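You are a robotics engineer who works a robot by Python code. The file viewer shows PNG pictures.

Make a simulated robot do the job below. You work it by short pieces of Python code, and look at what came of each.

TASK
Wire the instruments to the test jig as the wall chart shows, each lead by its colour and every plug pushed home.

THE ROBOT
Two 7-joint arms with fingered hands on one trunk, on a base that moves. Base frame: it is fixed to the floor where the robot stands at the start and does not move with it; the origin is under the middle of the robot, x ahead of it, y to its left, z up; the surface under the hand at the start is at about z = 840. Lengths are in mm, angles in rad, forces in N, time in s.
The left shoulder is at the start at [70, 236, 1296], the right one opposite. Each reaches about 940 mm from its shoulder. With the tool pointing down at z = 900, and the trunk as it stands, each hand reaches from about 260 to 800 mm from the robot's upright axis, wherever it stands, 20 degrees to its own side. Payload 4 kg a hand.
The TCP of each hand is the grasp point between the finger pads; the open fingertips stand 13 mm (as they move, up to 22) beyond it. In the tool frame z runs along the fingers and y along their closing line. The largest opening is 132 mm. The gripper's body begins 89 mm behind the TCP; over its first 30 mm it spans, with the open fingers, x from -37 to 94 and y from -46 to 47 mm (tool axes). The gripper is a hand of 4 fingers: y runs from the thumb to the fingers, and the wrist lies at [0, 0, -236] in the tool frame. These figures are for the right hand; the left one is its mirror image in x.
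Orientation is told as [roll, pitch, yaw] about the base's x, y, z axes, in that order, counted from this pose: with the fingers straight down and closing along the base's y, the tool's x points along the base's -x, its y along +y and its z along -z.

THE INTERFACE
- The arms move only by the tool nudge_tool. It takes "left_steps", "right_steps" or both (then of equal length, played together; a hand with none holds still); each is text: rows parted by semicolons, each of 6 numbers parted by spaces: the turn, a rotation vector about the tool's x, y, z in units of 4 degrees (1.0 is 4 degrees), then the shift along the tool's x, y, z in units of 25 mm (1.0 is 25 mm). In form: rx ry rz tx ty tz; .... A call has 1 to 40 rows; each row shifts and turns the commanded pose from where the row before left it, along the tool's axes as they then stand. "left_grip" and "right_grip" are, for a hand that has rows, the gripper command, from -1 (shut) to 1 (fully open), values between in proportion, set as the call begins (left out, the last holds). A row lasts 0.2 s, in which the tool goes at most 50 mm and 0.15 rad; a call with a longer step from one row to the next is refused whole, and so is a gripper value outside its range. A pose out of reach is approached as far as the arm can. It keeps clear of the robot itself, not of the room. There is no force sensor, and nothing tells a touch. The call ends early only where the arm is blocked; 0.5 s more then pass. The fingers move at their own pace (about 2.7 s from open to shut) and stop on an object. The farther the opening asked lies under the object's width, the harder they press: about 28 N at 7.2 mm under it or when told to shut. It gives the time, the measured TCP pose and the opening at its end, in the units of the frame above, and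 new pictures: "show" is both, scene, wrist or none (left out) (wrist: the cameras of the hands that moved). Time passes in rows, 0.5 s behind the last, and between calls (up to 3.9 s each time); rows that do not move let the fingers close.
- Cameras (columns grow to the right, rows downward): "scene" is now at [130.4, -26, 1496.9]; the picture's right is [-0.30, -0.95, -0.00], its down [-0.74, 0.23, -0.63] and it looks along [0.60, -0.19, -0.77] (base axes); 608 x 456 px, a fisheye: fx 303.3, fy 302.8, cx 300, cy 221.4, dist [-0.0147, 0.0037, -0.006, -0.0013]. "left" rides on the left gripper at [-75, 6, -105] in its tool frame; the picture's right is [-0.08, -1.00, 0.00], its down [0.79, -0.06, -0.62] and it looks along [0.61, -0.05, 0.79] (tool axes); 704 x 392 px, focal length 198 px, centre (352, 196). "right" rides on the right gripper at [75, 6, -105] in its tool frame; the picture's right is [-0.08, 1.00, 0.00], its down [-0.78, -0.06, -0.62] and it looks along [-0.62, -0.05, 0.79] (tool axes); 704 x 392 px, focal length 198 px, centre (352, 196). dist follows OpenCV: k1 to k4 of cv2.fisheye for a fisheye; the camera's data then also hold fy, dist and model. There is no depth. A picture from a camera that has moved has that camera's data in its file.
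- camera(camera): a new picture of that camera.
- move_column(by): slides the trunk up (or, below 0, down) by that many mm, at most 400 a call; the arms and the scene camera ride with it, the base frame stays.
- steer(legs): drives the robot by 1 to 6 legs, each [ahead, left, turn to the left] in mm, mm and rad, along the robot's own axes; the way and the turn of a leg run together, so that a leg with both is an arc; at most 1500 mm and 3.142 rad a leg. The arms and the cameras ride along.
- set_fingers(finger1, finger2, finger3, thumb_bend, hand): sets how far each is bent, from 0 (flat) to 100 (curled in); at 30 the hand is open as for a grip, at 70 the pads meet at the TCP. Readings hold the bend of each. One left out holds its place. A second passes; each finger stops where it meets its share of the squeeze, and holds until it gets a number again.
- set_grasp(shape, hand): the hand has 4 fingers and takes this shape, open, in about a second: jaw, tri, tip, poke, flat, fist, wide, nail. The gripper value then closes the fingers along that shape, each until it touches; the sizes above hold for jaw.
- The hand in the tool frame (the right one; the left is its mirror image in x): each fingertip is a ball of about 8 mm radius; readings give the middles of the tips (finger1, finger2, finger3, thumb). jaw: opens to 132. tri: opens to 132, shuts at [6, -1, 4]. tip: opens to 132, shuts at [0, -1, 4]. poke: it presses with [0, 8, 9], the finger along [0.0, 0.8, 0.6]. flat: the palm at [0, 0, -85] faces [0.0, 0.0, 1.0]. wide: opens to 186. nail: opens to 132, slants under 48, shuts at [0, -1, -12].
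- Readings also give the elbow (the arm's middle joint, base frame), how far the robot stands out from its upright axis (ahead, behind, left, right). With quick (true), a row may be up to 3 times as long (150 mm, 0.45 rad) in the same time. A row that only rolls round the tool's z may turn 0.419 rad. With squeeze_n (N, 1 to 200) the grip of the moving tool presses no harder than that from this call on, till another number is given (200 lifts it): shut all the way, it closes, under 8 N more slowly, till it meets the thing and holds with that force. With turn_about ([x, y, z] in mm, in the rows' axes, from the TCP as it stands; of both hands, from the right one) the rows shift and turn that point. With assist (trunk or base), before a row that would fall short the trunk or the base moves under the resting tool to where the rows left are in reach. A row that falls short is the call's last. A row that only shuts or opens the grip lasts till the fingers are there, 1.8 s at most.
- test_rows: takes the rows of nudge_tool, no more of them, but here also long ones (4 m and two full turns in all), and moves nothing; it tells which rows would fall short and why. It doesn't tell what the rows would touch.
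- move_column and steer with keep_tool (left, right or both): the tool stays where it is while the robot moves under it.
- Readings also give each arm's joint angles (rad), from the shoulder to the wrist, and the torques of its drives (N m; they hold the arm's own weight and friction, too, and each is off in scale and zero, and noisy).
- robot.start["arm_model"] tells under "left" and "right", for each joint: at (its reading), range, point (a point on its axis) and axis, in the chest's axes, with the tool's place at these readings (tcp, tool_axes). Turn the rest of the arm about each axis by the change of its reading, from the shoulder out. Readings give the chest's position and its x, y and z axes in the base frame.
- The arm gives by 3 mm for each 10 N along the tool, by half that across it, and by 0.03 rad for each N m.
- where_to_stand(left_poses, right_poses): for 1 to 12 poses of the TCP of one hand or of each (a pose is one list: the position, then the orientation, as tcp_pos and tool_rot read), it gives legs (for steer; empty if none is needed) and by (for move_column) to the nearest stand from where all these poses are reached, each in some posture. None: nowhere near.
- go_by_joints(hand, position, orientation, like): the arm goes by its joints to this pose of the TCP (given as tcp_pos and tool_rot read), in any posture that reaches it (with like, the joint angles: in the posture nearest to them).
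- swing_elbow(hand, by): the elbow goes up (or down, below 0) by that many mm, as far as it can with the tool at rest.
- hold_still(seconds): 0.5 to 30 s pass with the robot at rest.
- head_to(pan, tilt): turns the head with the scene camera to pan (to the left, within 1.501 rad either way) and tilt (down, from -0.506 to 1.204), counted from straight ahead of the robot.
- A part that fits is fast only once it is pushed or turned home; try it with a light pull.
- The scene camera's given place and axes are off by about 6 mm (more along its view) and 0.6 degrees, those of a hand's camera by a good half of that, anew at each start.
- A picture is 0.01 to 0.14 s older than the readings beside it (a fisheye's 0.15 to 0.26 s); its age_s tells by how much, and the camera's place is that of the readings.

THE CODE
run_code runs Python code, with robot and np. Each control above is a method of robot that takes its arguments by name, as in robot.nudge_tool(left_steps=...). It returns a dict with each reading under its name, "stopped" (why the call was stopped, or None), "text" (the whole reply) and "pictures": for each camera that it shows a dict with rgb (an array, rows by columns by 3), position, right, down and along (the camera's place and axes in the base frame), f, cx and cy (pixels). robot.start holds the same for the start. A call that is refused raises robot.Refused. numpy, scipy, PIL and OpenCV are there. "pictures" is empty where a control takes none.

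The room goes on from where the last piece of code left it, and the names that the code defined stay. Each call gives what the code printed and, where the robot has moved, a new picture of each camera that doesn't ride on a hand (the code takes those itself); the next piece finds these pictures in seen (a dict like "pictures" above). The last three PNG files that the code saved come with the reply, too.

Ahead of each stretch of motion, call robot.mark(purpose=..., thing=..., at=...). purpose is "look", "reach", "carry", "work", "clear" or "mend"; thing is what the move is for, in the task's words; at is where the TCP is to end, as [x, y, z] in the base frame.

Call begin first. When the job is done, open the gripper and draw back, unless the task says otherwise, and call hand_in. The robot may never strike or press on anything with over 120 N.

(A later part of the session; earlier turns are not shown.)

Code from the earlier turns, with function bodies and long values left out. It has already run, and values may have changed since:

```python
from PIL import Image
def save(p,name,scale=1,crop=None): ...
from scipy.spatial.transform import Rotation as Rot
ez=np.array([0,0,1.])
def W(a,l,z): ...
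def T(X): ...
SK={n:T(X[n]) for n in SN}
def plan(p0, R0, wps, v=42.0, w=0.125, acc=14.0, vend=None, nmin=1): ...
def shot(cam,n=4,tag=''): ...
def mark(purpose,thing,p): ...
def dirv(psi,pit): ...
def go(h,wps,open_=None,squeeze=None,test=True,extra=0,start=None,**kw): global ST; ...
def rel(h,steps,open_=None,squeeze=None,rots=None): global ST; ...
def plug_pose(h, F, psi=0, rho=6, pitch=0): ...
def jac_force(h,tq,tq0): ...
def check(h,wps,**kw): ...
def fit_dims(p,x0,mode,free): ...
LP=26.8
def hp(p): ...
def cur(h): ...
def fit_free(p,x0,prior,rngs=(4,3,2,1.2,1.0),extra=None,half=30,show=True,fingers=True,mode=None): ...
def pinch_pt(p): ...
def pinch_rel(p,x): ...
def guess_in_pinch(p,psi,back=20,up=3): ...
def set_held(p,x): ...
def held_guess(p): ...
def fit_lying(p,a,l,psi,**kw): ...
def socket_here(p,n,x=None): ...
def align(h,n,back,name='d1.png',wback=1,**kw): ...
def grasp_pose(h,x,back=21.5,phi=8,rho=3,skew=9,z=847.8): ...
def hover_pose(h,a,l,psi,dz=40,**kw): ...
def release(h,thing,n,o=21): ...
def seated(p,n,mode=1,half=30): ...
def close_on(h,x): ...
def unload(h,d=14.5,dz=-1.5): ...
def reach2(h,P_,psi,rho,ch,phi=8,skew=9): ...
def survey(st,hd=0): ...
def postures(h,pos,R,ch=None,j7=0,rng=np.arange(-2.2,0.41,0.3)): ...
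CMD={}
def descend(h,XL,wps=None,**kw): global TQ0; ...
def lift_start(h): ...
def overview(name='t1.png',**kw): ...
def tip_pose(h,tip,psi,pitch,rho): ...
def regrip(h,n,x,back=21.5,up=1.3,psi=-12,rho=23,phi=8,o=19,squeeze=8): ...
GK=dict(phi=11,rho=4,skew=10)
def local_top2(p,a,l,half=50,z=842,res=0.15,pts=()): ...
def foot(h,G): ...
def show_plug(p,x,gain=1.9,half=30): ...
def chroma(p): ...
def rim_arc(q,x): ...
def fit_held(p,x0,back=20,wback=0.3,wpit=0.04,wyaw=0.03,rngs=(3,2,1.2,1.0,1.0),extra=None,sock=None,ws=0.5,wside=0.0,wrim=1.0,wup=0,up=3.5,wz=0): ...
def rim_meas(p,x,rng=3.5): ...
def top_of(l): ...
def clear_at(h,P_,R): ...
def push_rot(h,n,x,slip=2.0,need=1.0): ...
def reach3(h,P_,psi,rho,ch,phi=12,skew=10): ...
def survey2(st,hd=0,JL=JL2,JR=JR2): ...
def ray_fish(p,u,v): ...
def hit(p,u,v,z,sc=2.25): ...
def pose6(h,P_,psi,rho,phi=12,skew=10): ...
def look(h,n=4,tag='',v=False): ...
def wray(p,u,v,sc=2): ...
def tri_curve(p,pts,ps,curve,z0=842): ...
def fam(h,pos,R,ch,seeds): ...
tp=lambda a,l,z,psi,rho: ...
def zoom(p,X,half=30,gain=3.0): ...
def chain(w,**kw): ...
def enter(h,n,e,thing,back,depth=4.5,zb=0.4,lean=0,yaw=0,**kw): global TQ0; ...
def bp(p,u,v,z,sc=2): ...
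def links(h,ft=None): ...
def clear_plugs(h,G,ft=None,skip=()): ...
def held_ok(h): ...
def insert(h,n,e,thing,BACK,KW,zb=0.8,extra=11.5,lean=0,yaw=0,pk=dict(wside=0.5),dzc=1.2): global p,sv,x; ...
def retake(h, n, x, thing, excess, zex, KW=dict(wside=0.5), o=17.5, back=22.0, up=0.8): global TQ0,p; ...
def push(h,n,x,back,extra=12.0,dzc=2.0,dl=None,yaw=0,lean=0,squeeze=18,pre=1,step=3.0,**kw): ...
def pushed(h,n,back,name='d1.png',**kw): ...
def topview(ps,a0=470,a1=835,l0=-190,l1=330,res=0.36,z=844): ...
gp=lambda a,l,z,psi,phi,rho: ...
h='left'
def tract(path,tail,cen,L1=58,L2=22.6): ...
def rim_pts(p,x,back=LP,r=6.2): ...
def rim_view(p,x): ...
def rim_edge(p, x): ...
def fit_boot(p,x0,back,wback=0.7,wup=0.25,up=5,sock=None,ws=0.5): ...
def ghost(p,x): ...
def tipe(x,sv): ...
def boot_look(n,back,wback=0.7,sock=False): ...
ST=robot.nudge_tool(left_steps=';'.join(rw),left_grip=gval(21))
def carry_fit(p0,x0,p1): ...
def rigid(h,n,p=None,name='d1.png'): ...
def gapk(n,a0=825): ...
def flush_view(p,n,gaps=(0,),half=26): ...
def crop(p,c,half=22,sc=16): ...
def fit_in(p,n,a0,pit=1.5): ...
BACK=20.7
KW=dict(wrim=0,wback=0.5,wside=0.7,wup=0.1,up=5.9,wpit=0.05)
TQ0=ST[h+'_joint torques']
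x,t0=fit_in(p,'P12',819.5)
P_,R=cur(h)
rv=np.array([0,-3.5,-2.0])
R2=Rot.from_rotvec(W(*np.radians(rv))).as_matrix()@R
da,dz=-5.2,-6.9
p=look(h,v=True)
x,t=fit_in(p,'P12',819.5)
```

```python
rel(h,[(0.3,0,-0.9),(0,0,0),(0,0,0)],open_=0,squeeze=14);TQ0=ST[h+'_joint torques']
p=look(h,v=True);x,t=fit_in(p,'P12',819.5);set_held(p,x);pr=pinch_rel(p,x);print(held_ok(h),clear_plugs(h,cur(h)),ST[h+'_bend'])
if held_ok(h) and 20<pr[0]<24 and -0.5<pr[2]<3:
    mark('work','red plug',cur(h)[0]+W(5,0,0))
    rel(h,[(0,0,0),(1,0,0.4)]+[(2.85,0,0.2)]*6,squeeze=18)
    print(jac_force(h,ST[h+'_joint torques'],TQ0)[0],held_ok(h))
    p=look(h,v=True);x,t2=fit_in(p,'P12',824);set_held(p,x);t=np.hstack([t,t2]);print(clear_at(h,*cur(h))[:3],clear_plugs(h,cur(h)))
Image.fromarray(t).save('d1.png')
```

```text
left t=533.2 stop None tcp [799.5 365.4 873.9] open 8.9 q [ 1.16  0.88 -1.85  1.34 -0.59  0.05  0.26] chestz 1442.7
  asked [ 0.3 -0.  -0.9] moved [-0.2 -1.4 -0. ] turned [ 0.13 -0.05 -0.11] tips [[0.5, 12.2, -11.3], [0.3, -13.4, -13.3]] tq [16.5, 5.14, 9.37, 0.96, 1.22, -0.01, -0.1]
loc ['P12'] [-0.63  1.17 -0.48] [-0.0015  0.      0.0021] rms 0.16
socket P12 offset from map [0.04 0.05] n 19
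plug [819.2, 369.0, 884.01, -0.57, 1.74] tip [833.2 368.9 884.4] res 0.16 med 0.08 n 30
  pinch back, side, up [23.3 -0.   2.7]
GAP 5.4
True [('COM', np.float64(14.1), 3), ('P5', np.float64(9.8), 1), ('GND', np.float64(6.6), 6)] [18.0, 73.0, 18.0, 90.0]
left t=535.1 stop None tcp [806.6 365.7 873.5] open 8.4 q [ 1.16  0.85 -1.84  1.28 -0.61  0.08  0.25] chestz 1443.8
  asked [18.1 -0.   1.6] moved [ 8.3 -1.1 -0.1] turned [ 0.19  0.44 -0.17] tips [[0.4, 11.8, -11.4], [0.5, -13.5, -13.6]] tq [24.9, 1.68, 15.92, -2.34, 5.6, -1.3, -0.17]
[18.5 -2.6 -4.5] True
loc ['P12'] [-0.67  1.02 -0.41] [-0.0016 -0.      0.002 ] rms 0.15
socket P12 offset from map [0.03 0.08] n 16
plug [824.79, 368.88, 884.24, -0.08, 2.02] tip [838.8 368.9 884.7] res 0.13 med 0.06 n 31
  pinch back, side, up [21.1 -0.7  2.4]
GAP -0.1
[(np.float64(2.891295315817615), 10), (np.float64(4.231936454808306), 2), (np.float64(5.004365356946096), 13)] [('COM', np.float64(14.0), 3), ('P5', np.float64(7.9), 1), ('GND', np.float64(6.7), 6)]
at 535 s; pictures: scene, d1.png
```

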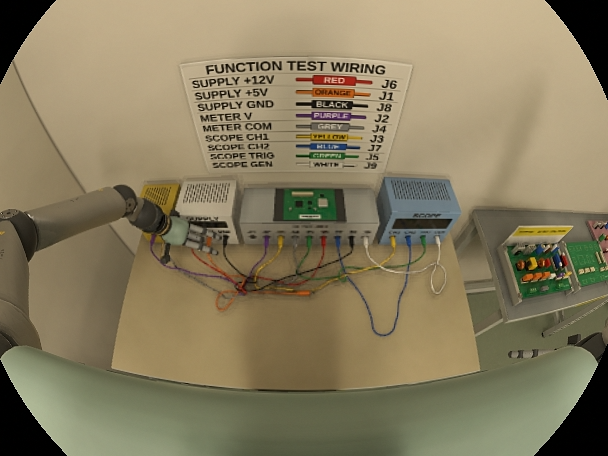

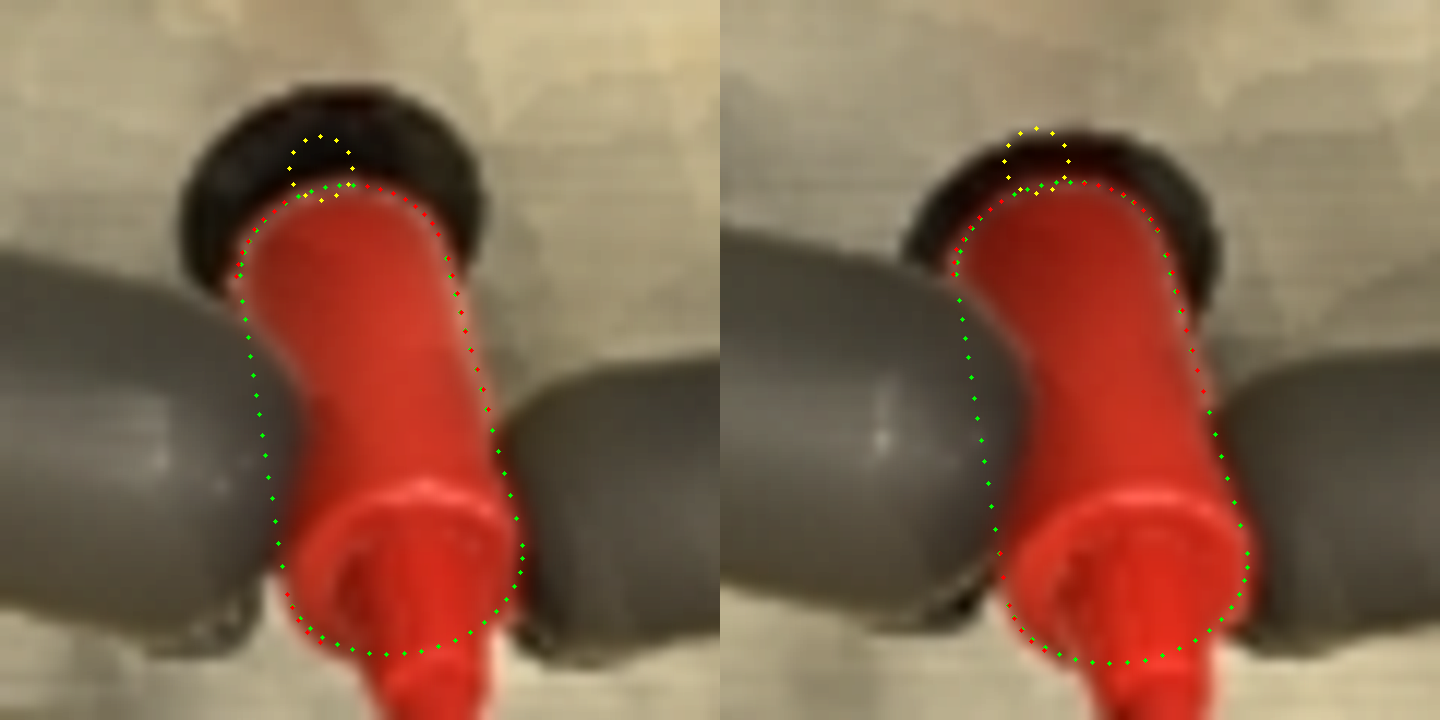

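```python
pA=p
rel(h,[(2.5,0,0.5)]);print(jac_force(h,ST[h+'_joint torques'],TQ0)[0],held_ok(h))
p=look(h,v=True);x,t2=fit_in(p,'P12',824.5);pB=p
unload(h,17.0,-1.0)
p=look(h,v=True);x,t3=fit_in(p,'P12',824.5)
Image.fromarray(np.hstack([flush_view(pB,'P12'),flush_view(p,'P12')])).save('d1.png')
```

```text
left t=535.6 stop None tcp [806.7 366.8 873.2] open 8.4 q [ 1.16  0.84 -1.84  1.27 -0.61  0.08  0.25] chestz 1444.1
  asked [2.5 0.  0.5] moved [ 1.6 -2.3 -1.3] turned [ 0.05  0.11 -0.09] tips [[0.4, 11.8, -11.4], [-0.3, -12.3, -13.5]] tq [26.95, 1.25, 17.48, -3.08, 6.65, -1.74, -0.17]
[22.5 -2.8 -4.8] True
loc ['P12', 'J1'] [-1.07  2.34  0.99] [-0.0007 -0.0007  0.0005] rms 0.26
socket P12 offset from map [-0.01  0.07] n 16
plug [824.77, 368.84, 884.22, -0.05, 1.98] tip [838.8 368.8 884.7] res 0.12 med 0.07 n 29
  pinch back, side, up [20.5 -0.3  2.1]
GAP -0.1
left t=536.3 stop None tcp [804.3 366.4 873.9] open 7.7 q [ 1.18  0.87 -1.88  1.33 -0.57  0.06  0.27] chestz 1442.9
  asked [-17.  -0.  -1.] moved [ 0.1 -2.7  0.5] turned [-0.02 -0.67  0.24] tips [[0.4, 11.8, -11.4], [-0.2, -13.9, -13.5]] tq [15.0, 3.11, 9.19, 2.61, 1.11, 0.57, -0.19]
  force [-0.9 -3.  -1.7]
loc ['P12'] [-1.02  2.24  0.53] [-0.0004 -0.0003  0.0006] rms 0.05
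socket P12 offset from map [-0.01  0.13] n 16
plug [825.3, 368.73, 884.35, 0.76, 1.82] tip [839.3 368.9 884.8] res 0.12 med 0.07 n 31
  pinch back, side, up [21.9 -0.7  3. ]
GAP -0.7
socket P12 offset from map [-0.01  0.07] n 16
socket P12 offset from map [-0.01  0.13] n 16
at 536 s; pictures: scene, d1.png
```

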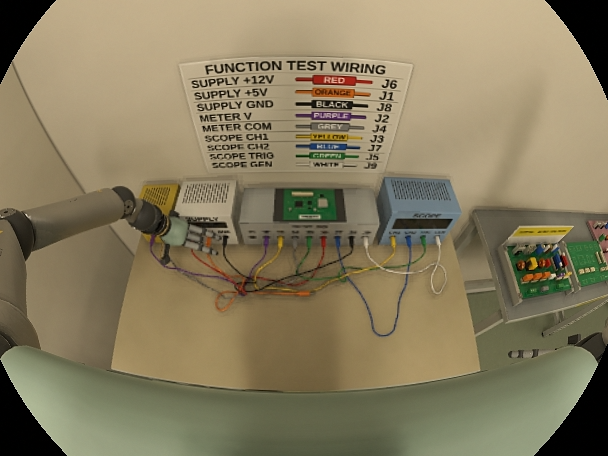

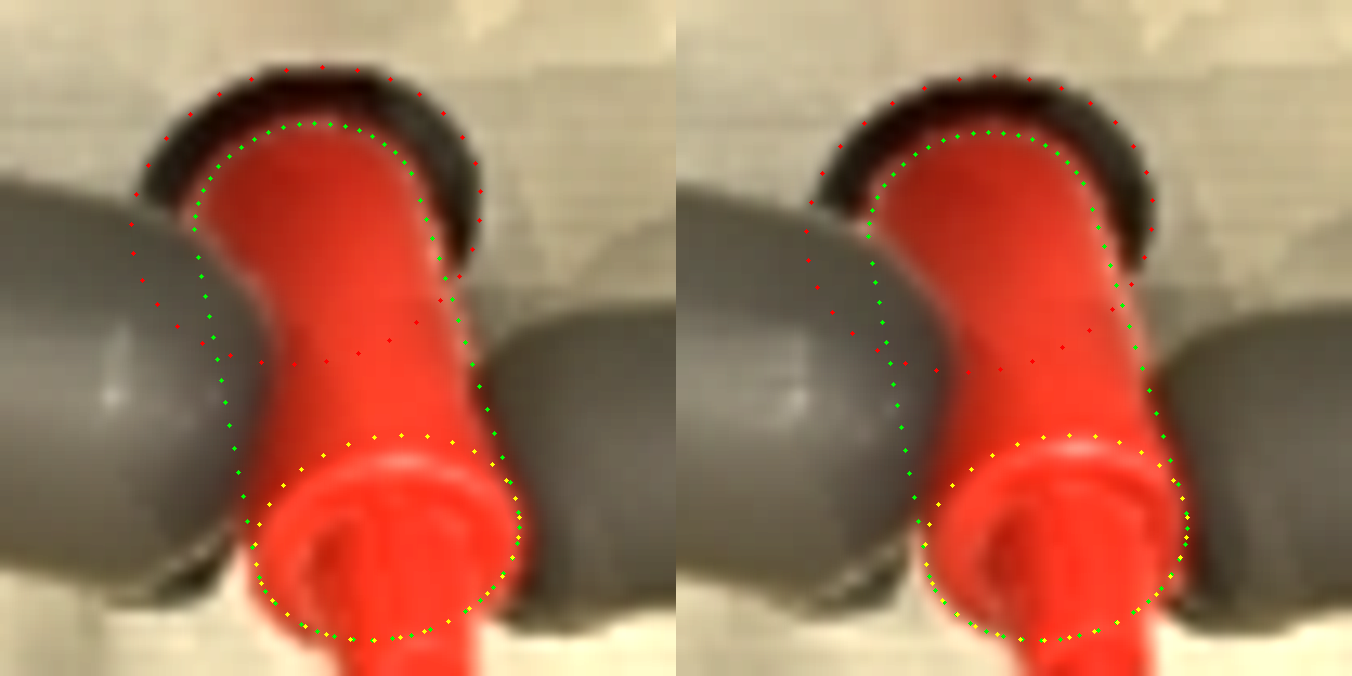

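```python
rel(h,[(-2.2,0.5,0)]);print(jac_force(h,ST[h+'_joint torques'],TQ0)[0])
release(h,'red plug','P12',o=18.5)
p=look(h,v=True);x,t=fit_in(p,'P12',824.5);Image.fromarray(t).save('d1.png')
ps=shot('scene',24)
Image.fromarray(topview(ps,a0=560,a1=835,l0=-110,l1=340,res=0.3)).save('d3.png')
```

```text
left t=536.7 stop None tcp [805.5 366.3 874.7] open 7.4 q [ 1.18  0.87 -1.88  1.33 -0.57  0.06  0.27] chestz 1442.9
  asked [-2.2  0.5  0. ] moved [-0.1 -0.3  0.1] turned [-0.09  0.05 -0.11] tips [[-0.4, 10.9, -11.1], [-0.5, -13.7, -12.9]] tq [13.74, 4.25, 7.25, 3.31, -0.3, 0.97, -0.11]
[-6.3 -1.8  1.2]
left t=538.6 stop None tcp [800.6 364.6 874.6] open 19.0 q [ 1.18  0.88 -1.88  1.34 -0.57  0.06  0.27] chestz 1442.9
  asked [0. 0. 0.] moved [-4.4 -1.5  1.2] turned [ 0.05  0.12 -0.2 ] tips [[0.1, 16.8, -11.8], [0.2, -19.4, -13.0]] tq [15.99, 4.49, 8.78, 1.4, 0.88, 0.12, -0.07]
loc none
socket P12 offset from map [0.09 1.79] n 19
plug [824.97, 368.95, 886.0, 1.75, 1.61] tip [839.  369.4 886.4] res 0.14 med 0.05 n 54
  pinch back, side, up [26.7 -1.3  3.7]
GAP -0.3
at 539 s; pictures: scene, d1.png, d3.png
```

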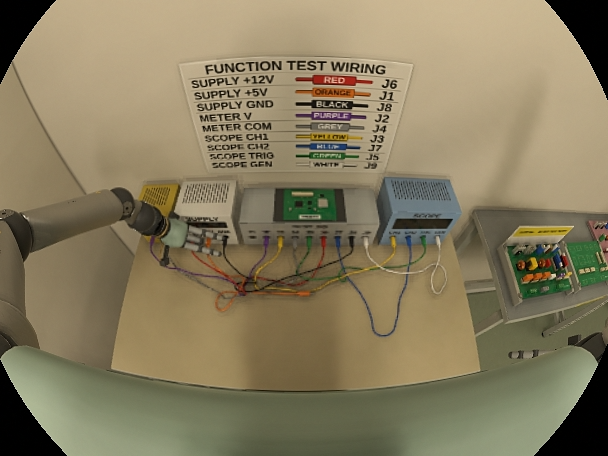

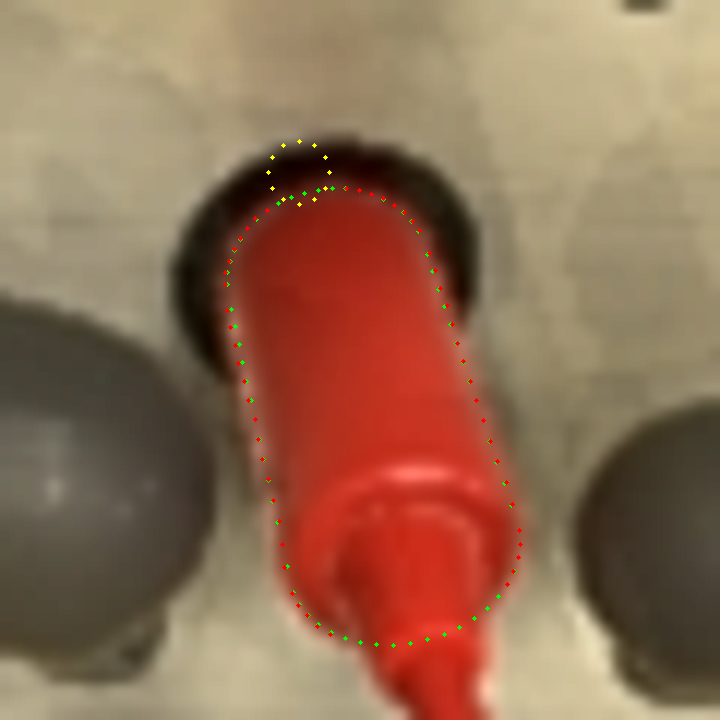

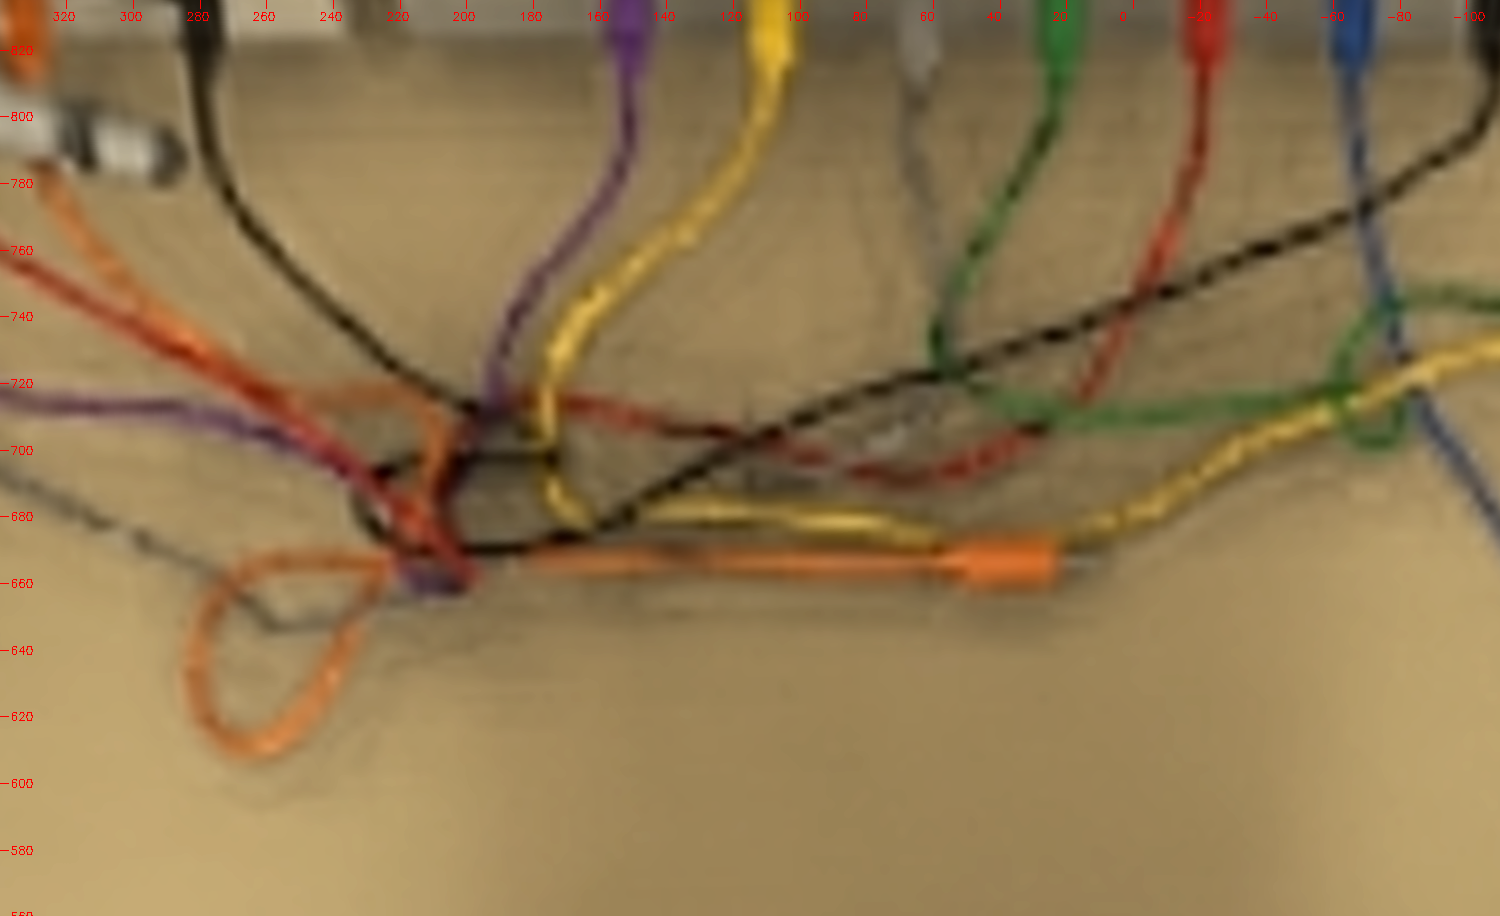

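```python
P_,R=cur(h)
H=hover_pose(h,667,37,-90,dz=32,**GK)
wps=[(P_+W(-14,3,26),R),gp(745,260,938,-35,12,10),gp(690,90,915,-85,11,5),H]
check(h,wps)
mark('reach','orange plug',H[0]-32*ez)
go(h,wps,v=45,acc=16,open_=21.5)
p=look(h);save(p,'d2.png',2)
XL,t=fit_lying(p,666,36,-90)
Image.fromarray(local_top2(p,660,50,75,844,0.17,pts=foot(h,grasp_pose(h,XL,**GK)))).save('d1.png')
```

```text
clearance panel 13.8 (0, 10) of 16 bench 29.5
left t=542.4 stop None tcp [665.6  42.6 867.6] open 22.6 q [ 1.3   0.16 -2.1   1.41 -0.83 -0.02 -0.47] chestz 1443.7
  rows 16 err [-0.6 -0.7 -1.9] [0.0017 0.0045 0.0058] tips [[-0.1, 19.1, -10.8], [0.5, -20.8, -13.2]]
plug [664.49, 23.31, 846.2, -87.4, -0.0] tip [665.1   9.3 846.2] res 0.13 med 0.09 n 54
0 [565.   81.5 850.5] under 2.0
1 [644.   48.3 847.6] under -0.9
2 [561.7  35.9 856.8] under 8.3
3 [683.7  43.1 847.2] under -1.3
6 [575.8  82.6 862.2] under 12.2
13 [705.6  40.6 847.7] under -2.3
15 [622.7  52.1 854. ] under 5.5
at 542 s; pictures: scene, d2.png, d1.png
```

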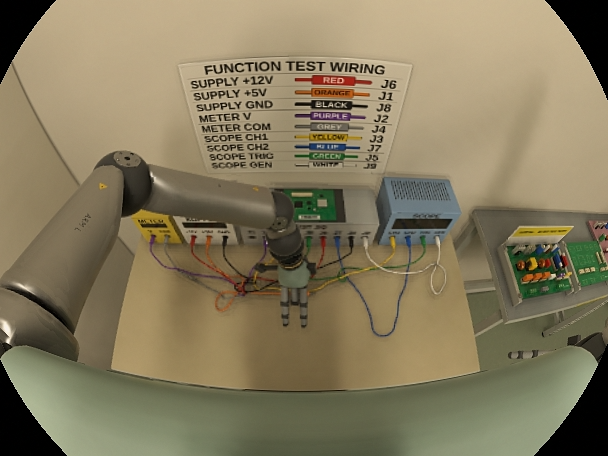

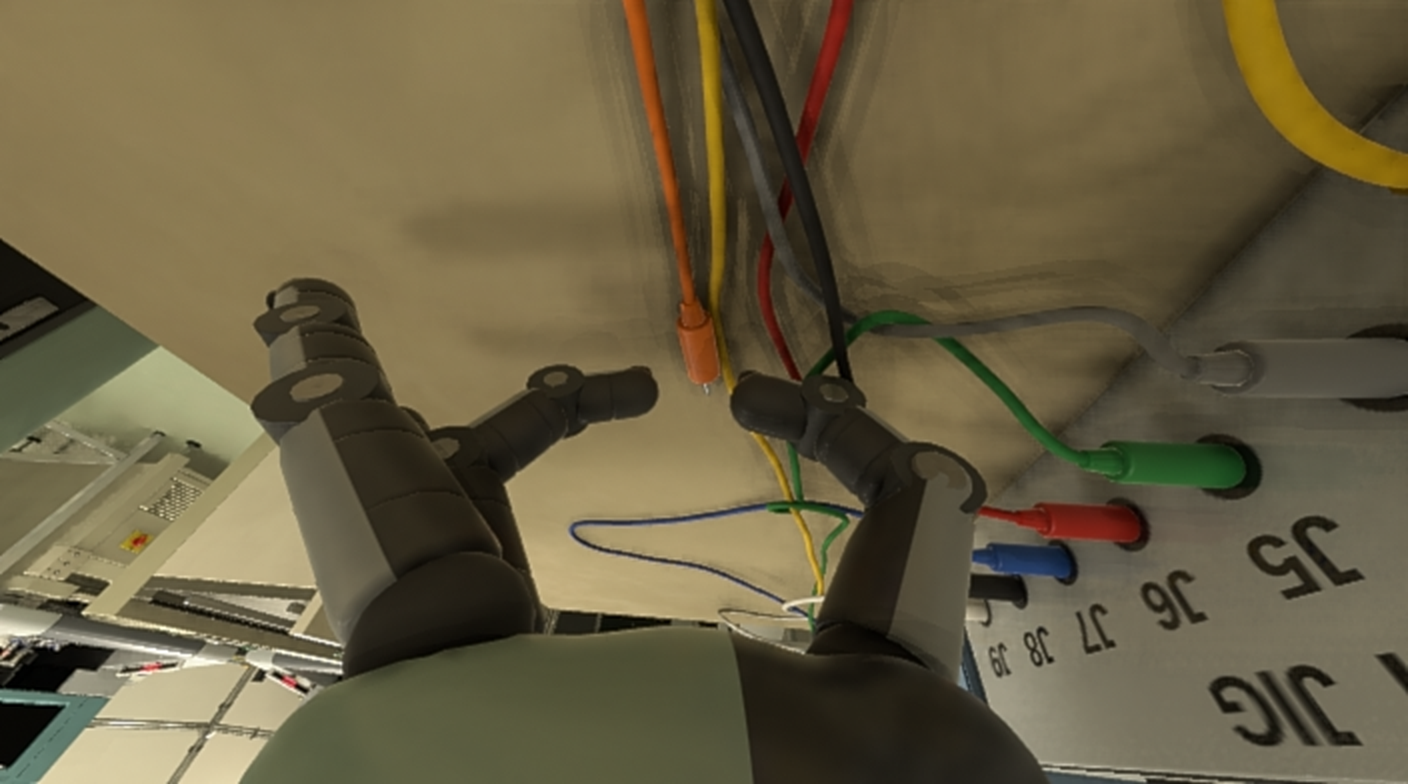

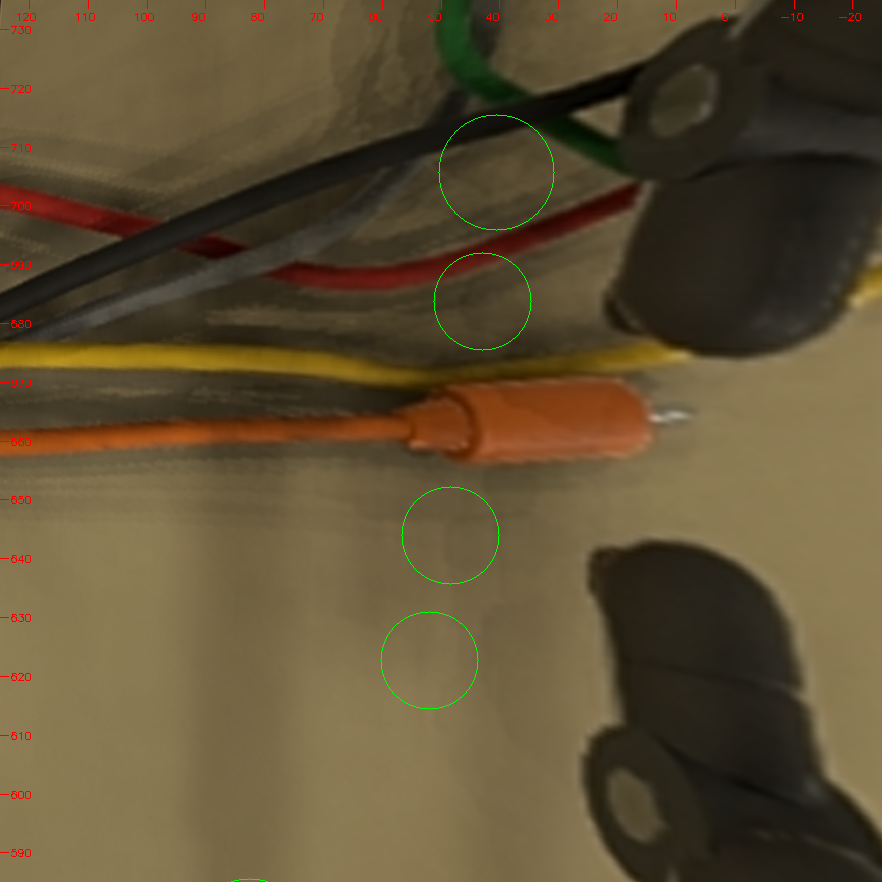

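```python
wps=[gp(664,41,868,-98,11,3),gp(661.5,41,857.5,-98,11,3),gp(650,42,856,-101,11,3),gp(630,45,854.5,-108,11,3.5),gp(614,50,853.5,-113,11,4)]
P_,R=cur(h);check(h,wps)
mark('reach','orange plug',wps[-1][0])
go(h,wps,v=13,acc=6)
p=look(h);save(p,'d2.png',2)
Image.fromarray(local_top2(p,630,50,75,844,0.17)).save('d1.png')
```

```text
clearance panel 83.2 (0, 14) of 6 bench 3.4
left t=544.4 stop None tcp [613.4  48.8 843.7] open 22.6 q [ 1.28  0.15 -2.17  1.5  -0.78 -0.08 -0.63] chestz 1443.7
  rows 8 err [1.7 0.1 1.6] [-0.0077 -0.0023 -0.0035] tips [[-0.1, 19.1, -10.8], [0.5, -20.8, -13.2]]
at 545 s; pictures: scene, d2.png, d1.png
```

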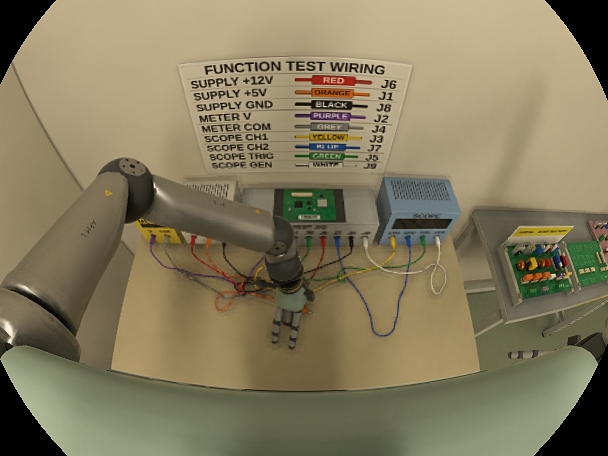

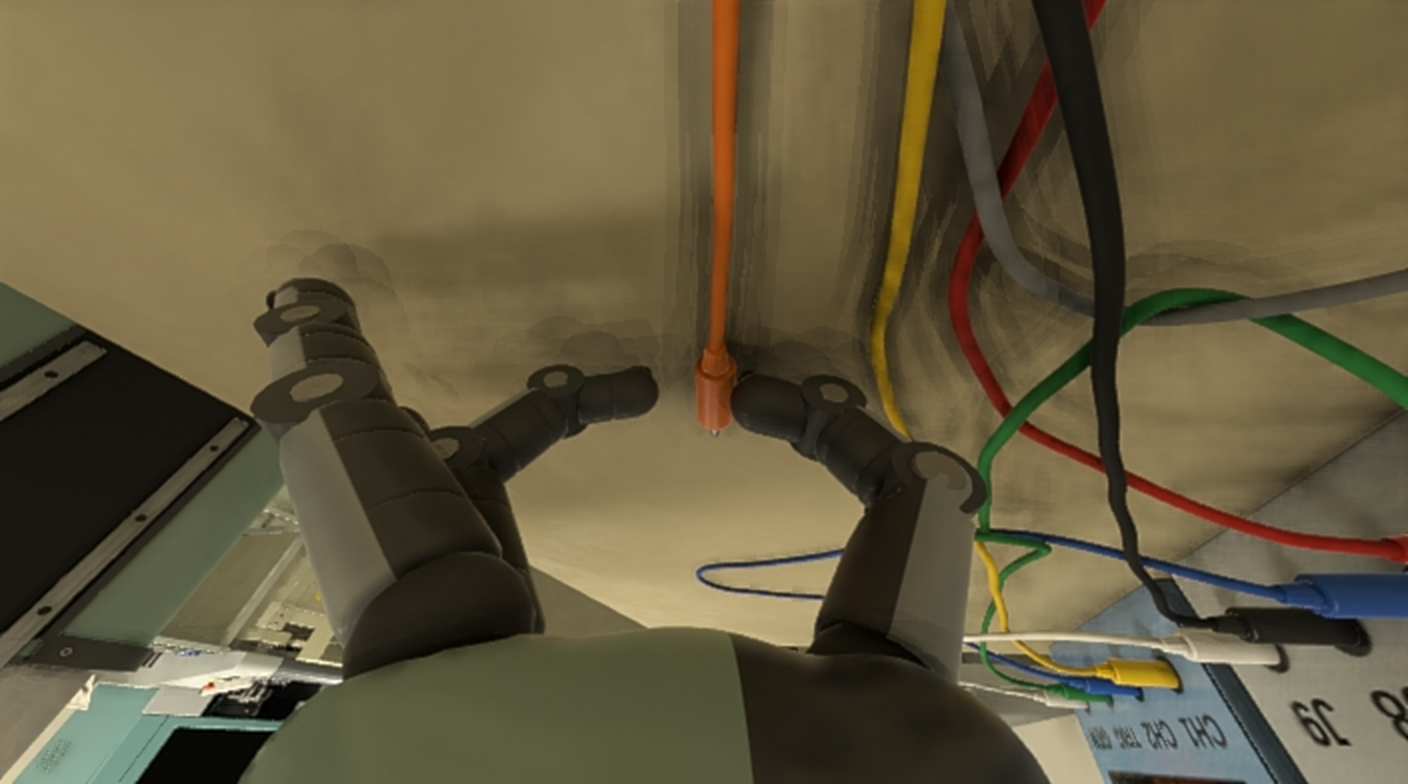

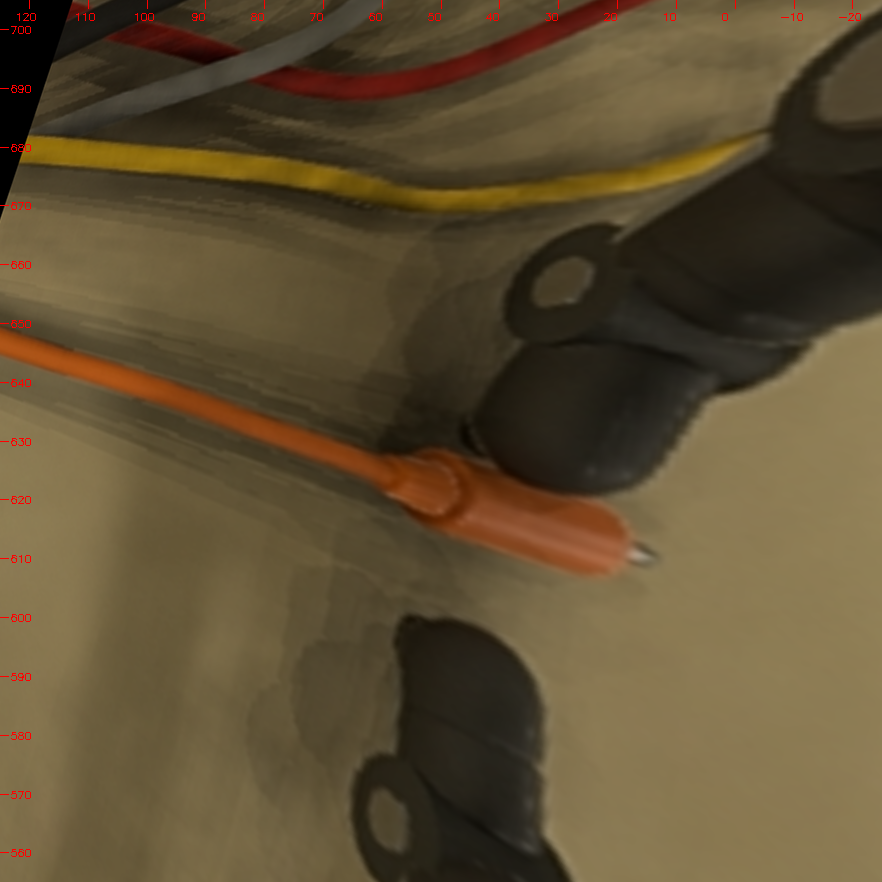

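```python
XL,t=fit_lying(p,618,40,-108);print(pinch_rel(p,XL))
G=grasp_pose(h,XL,back=22.5,phi=11,rho=4,skew=10);TQ0=ST[h+'_joint torques']
go(h,[(G[0]+4*ez,G[1]),G],v=8,acc=5);CMD[h]=G
p=look(h,v=True);x,t2=fit_lying(p,*T(W(*XL[:3])-LP/2*dirv(XL[3],0))[:2],XL[3]);pr=pinch_rel(p,x);print(pr)
if 19.5<pr[0]<23.5 and abs(pr[1])<3.5:
    p,x,t,BACK=close_on(h,x);print(held_ok(h))
Image.fromarray(np.hstack([t2,t])).save('d1.png')
```

```text
plug [614.86, 28.98, 846.2, -107.95, -0.0] tip [610.6  15.7 846.2] res 0.19 med 0.12 n 46
[20.51637456  6.37439384  9.02631838]
left t=545.6 stop None tcp [621.5  47.3 836.7] open 23.3 q [ 1.26  0.12 -2.17  1.43 -0.8  -0.05 -0.74] chestz 1444.5
  rows 3 err [ 0.  -0.7  1.2] [-0.0013 -0.0055  0.    ] tips [[-0.1, 19.1, -10.8], [0.3, -19.6, -13.7]]
loc none
plug [615.83, 30.06, 846.2, -108.28, -0.0] tip [611.4  16.8 846.2] res 0.10 med 0.04 n 54
[20.78065283  1.33161963  3.52946516]
left t=547.3 stop None tcp [621.5  47.6 837. ] open 8.9 q [ 1.26  0.12 -2.17  1.43 -0.81 -0.04 -0.74] chestz 1444.4
  asked [0. 0. 0.] moved [-1.  -0.5  1. ] turned [0.35 0.38 0.05] tips [[0.1, 9.6, -11.4], [0.1, -16.0, -12.9]] tq [14.08, -0.72, 6.13, 1.35, 0.0, -0.12, -0.19]
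plug [614.91, 28.98, 846.2, -112.08, 0.72] tip [609.6  16.  846.4] res 0.09 med 0.02 n 33
  pinch [20.7  0.1  4.6] [[0.1, 9.6, -11.4], [0.1, -16.0, -12.9]] [8.0, 74.0, 14.0, 55.0]
True
at 547 s; pictures: scene, d1.png
```

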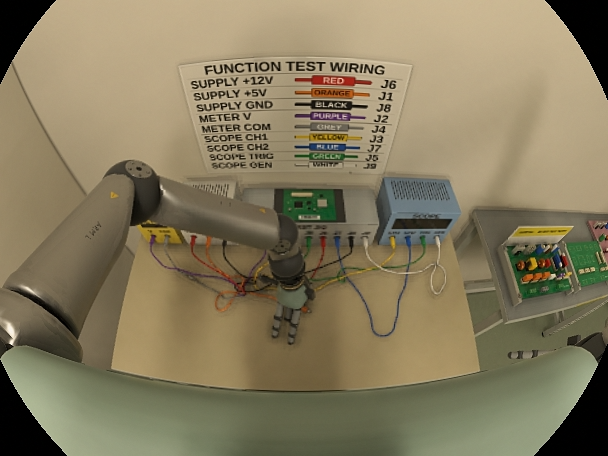

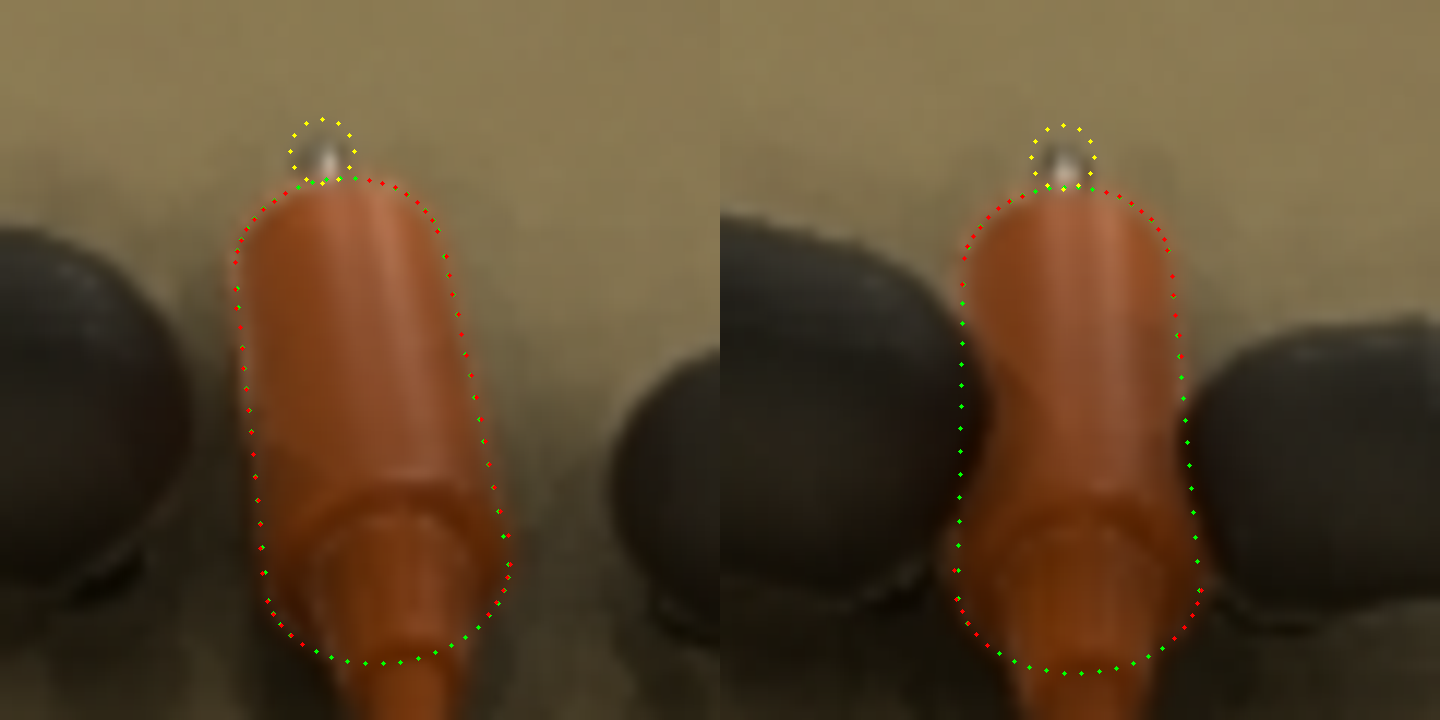

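```python
s=SK['J1']
fto=np.array(ST[h+'_fingertips']).copy();fto[1]=[0,15,-11];fto[3]=[0,-18,-13]
ftc=np.array(ST[h+'_fingertips']).copy();ftc[0]=[-23,88,-4];ftc[2]=[23,88,-4]
print(ST[h+'_fingertips'])
f_=lambda L:[(n_,float(d_),j) for n_,d_,j in L if d_<12]
for rho in(14,17,20):
  for psi,pit in((-4,3),):
    Q=plug_pose(h,(s[0],s[1],s[2]),psi=psi,rho=rho,pitch=pit)
    print(rho,psi,pit,[(round(float(a),1),i) for a,i in clear_at(h,*Q)[:4]],f_(clear_plugs(h,Q,ftc)),'| low',f_(clear_plugs(h,(Q[0]+W(0,0,-3.5),Q[1]),ftc)),'| open',f_(clear_plugs(h,(Q[0]+W(0,0,-3.5),Q[1]),fto)))
```

```text
[[-23.5, 94.9, -6.4], [0.1, 9.6, -11.4], [23.5, 90.3, -2.1], [0.1, -16.0, -12.9]]
14 -4 3 [(1.0, 10), (5.3, 2), (5.9, 13), (6.2, 14)] [('GND', 8.3, 3), ('J3', 7.5, 6), ('J2', 2.7, 1)] | low [('GND', 5.7, 3), ('J3', 4.2, 6), ('J2', 0.2, 1)] | open [('GND', 4.1, 3), ('J3', 4.3, 6), ('J2', -2.0, 1)]
17 -4 3 [(0.5, 10), (5.5, 2), (5.8, 13), (6.0, 14)] [('GND', 5.1, 3), ('J3', 11.7, 6), ('J2', 4.5, 1)] | low [('GND', 2.7, 3), ('J3', 8.2, 6), ('J2', 1.9, 1)] | open [('GND', 0.9, 3), ('J3', 8.2, 6), ('J2', -0.0, 1)]
20 -4 3 [(0.1, 10), (5.6, 2), (5.7, 13), (5.8, 14)] [('GND', 2.2, 3), ('J2', 6.3, 1)] | low [('GND', -0.1, 3), ('J2', 3.7, 1)] | open [('GND', -2.0, 3), ('J2', 2.0, 1)]
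at 547 s; pictures: none, as the robot has not moved
```

```python
P_,R=cur(h)
wps=[(P_+W(0,-1,8),R),
     plug_pose(h,(612,4,866),psi=-110,rho=7,pitch=3),
     plug_pose(h,(655,-12,886),psi=-94,rho=8,pitch=4),
     plug_pose(h,(722,12,908),psi=-70,rho=11,pitch=6),
     plug_pose(h,(768,90,914),psi=-42,rho=15,pitch=7),
     plug_pose(h,(788,165,903),psi=-14,rho=17,pitch=6),
     plug_pose(h,(s[0]-26,s[1],s[2]+2),psi=-4,rho=17,pitch=4)]
check(h,wps[1:])
ps_=plan(P_,R,wps,v=32,acc=8);print(len(ps_),[(k,f_(c)) for k,c in enumerate([clear_plugs(h,q) for q in ps_]) if c and min(z[1] for z in c)<10])
mark('carry','orange plug',wps[-1][0])
go(h,wps,squeeze=7,v=32,acc=8,start=(P_-1.5*ez,R))
KW=dict(wrim=0,wback=0.5,wside=0.7,wup=0.1,up=5.0,wpit=0.05)
p,x,sv,e=align(h,'J1',BACK,name='d1.png',**KW);print(held_ok(h));save(p,'d2.png',2);PG=p;XG=x.copy()
ps=shot('scene',16);Image.fromarray(topview(ps,a0=560,a1=835,l0=-110,l1=340,res=0.3)).save('d3.png')
```

```text
clearance panel 11.6 (17, 17) of 18 bench 6.0
20 []
left t=551.7 stop None tcp [781.7 185.3 876.4] open 7.9 q [ 1.04  0.65 -1.66  1.47 -0.71 -0.25  0.46] chestz 1443.2
  rows 20 err [ 1.2 -1.5 -0.2] [ 0.0063 -0.0046 -0.0018] tips [[-0.4, 11.8, -10.0], [0.1, -16.0, -12.9]]
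loc ['J1'] [-0.46  2.6  -0.94] [0.0009 0.0008 0.0013] rms 0.23
plug [799.49, 188.74, 884.54, -3.22, 3.82] tip [813.4 188.  885.5] res 0.09 med 0.03 n 39
  pinch back, side, up [20.7  0.4  4.4]
socket J1 offset from map [-0.09  0.07] n 26
tip - socket [-11.37  -0.1    1.36] [15.0, 73.0, 14.0, 56.0]
True
at 552 s; pictures: scene, d1.png, d2.png, d3.png
```

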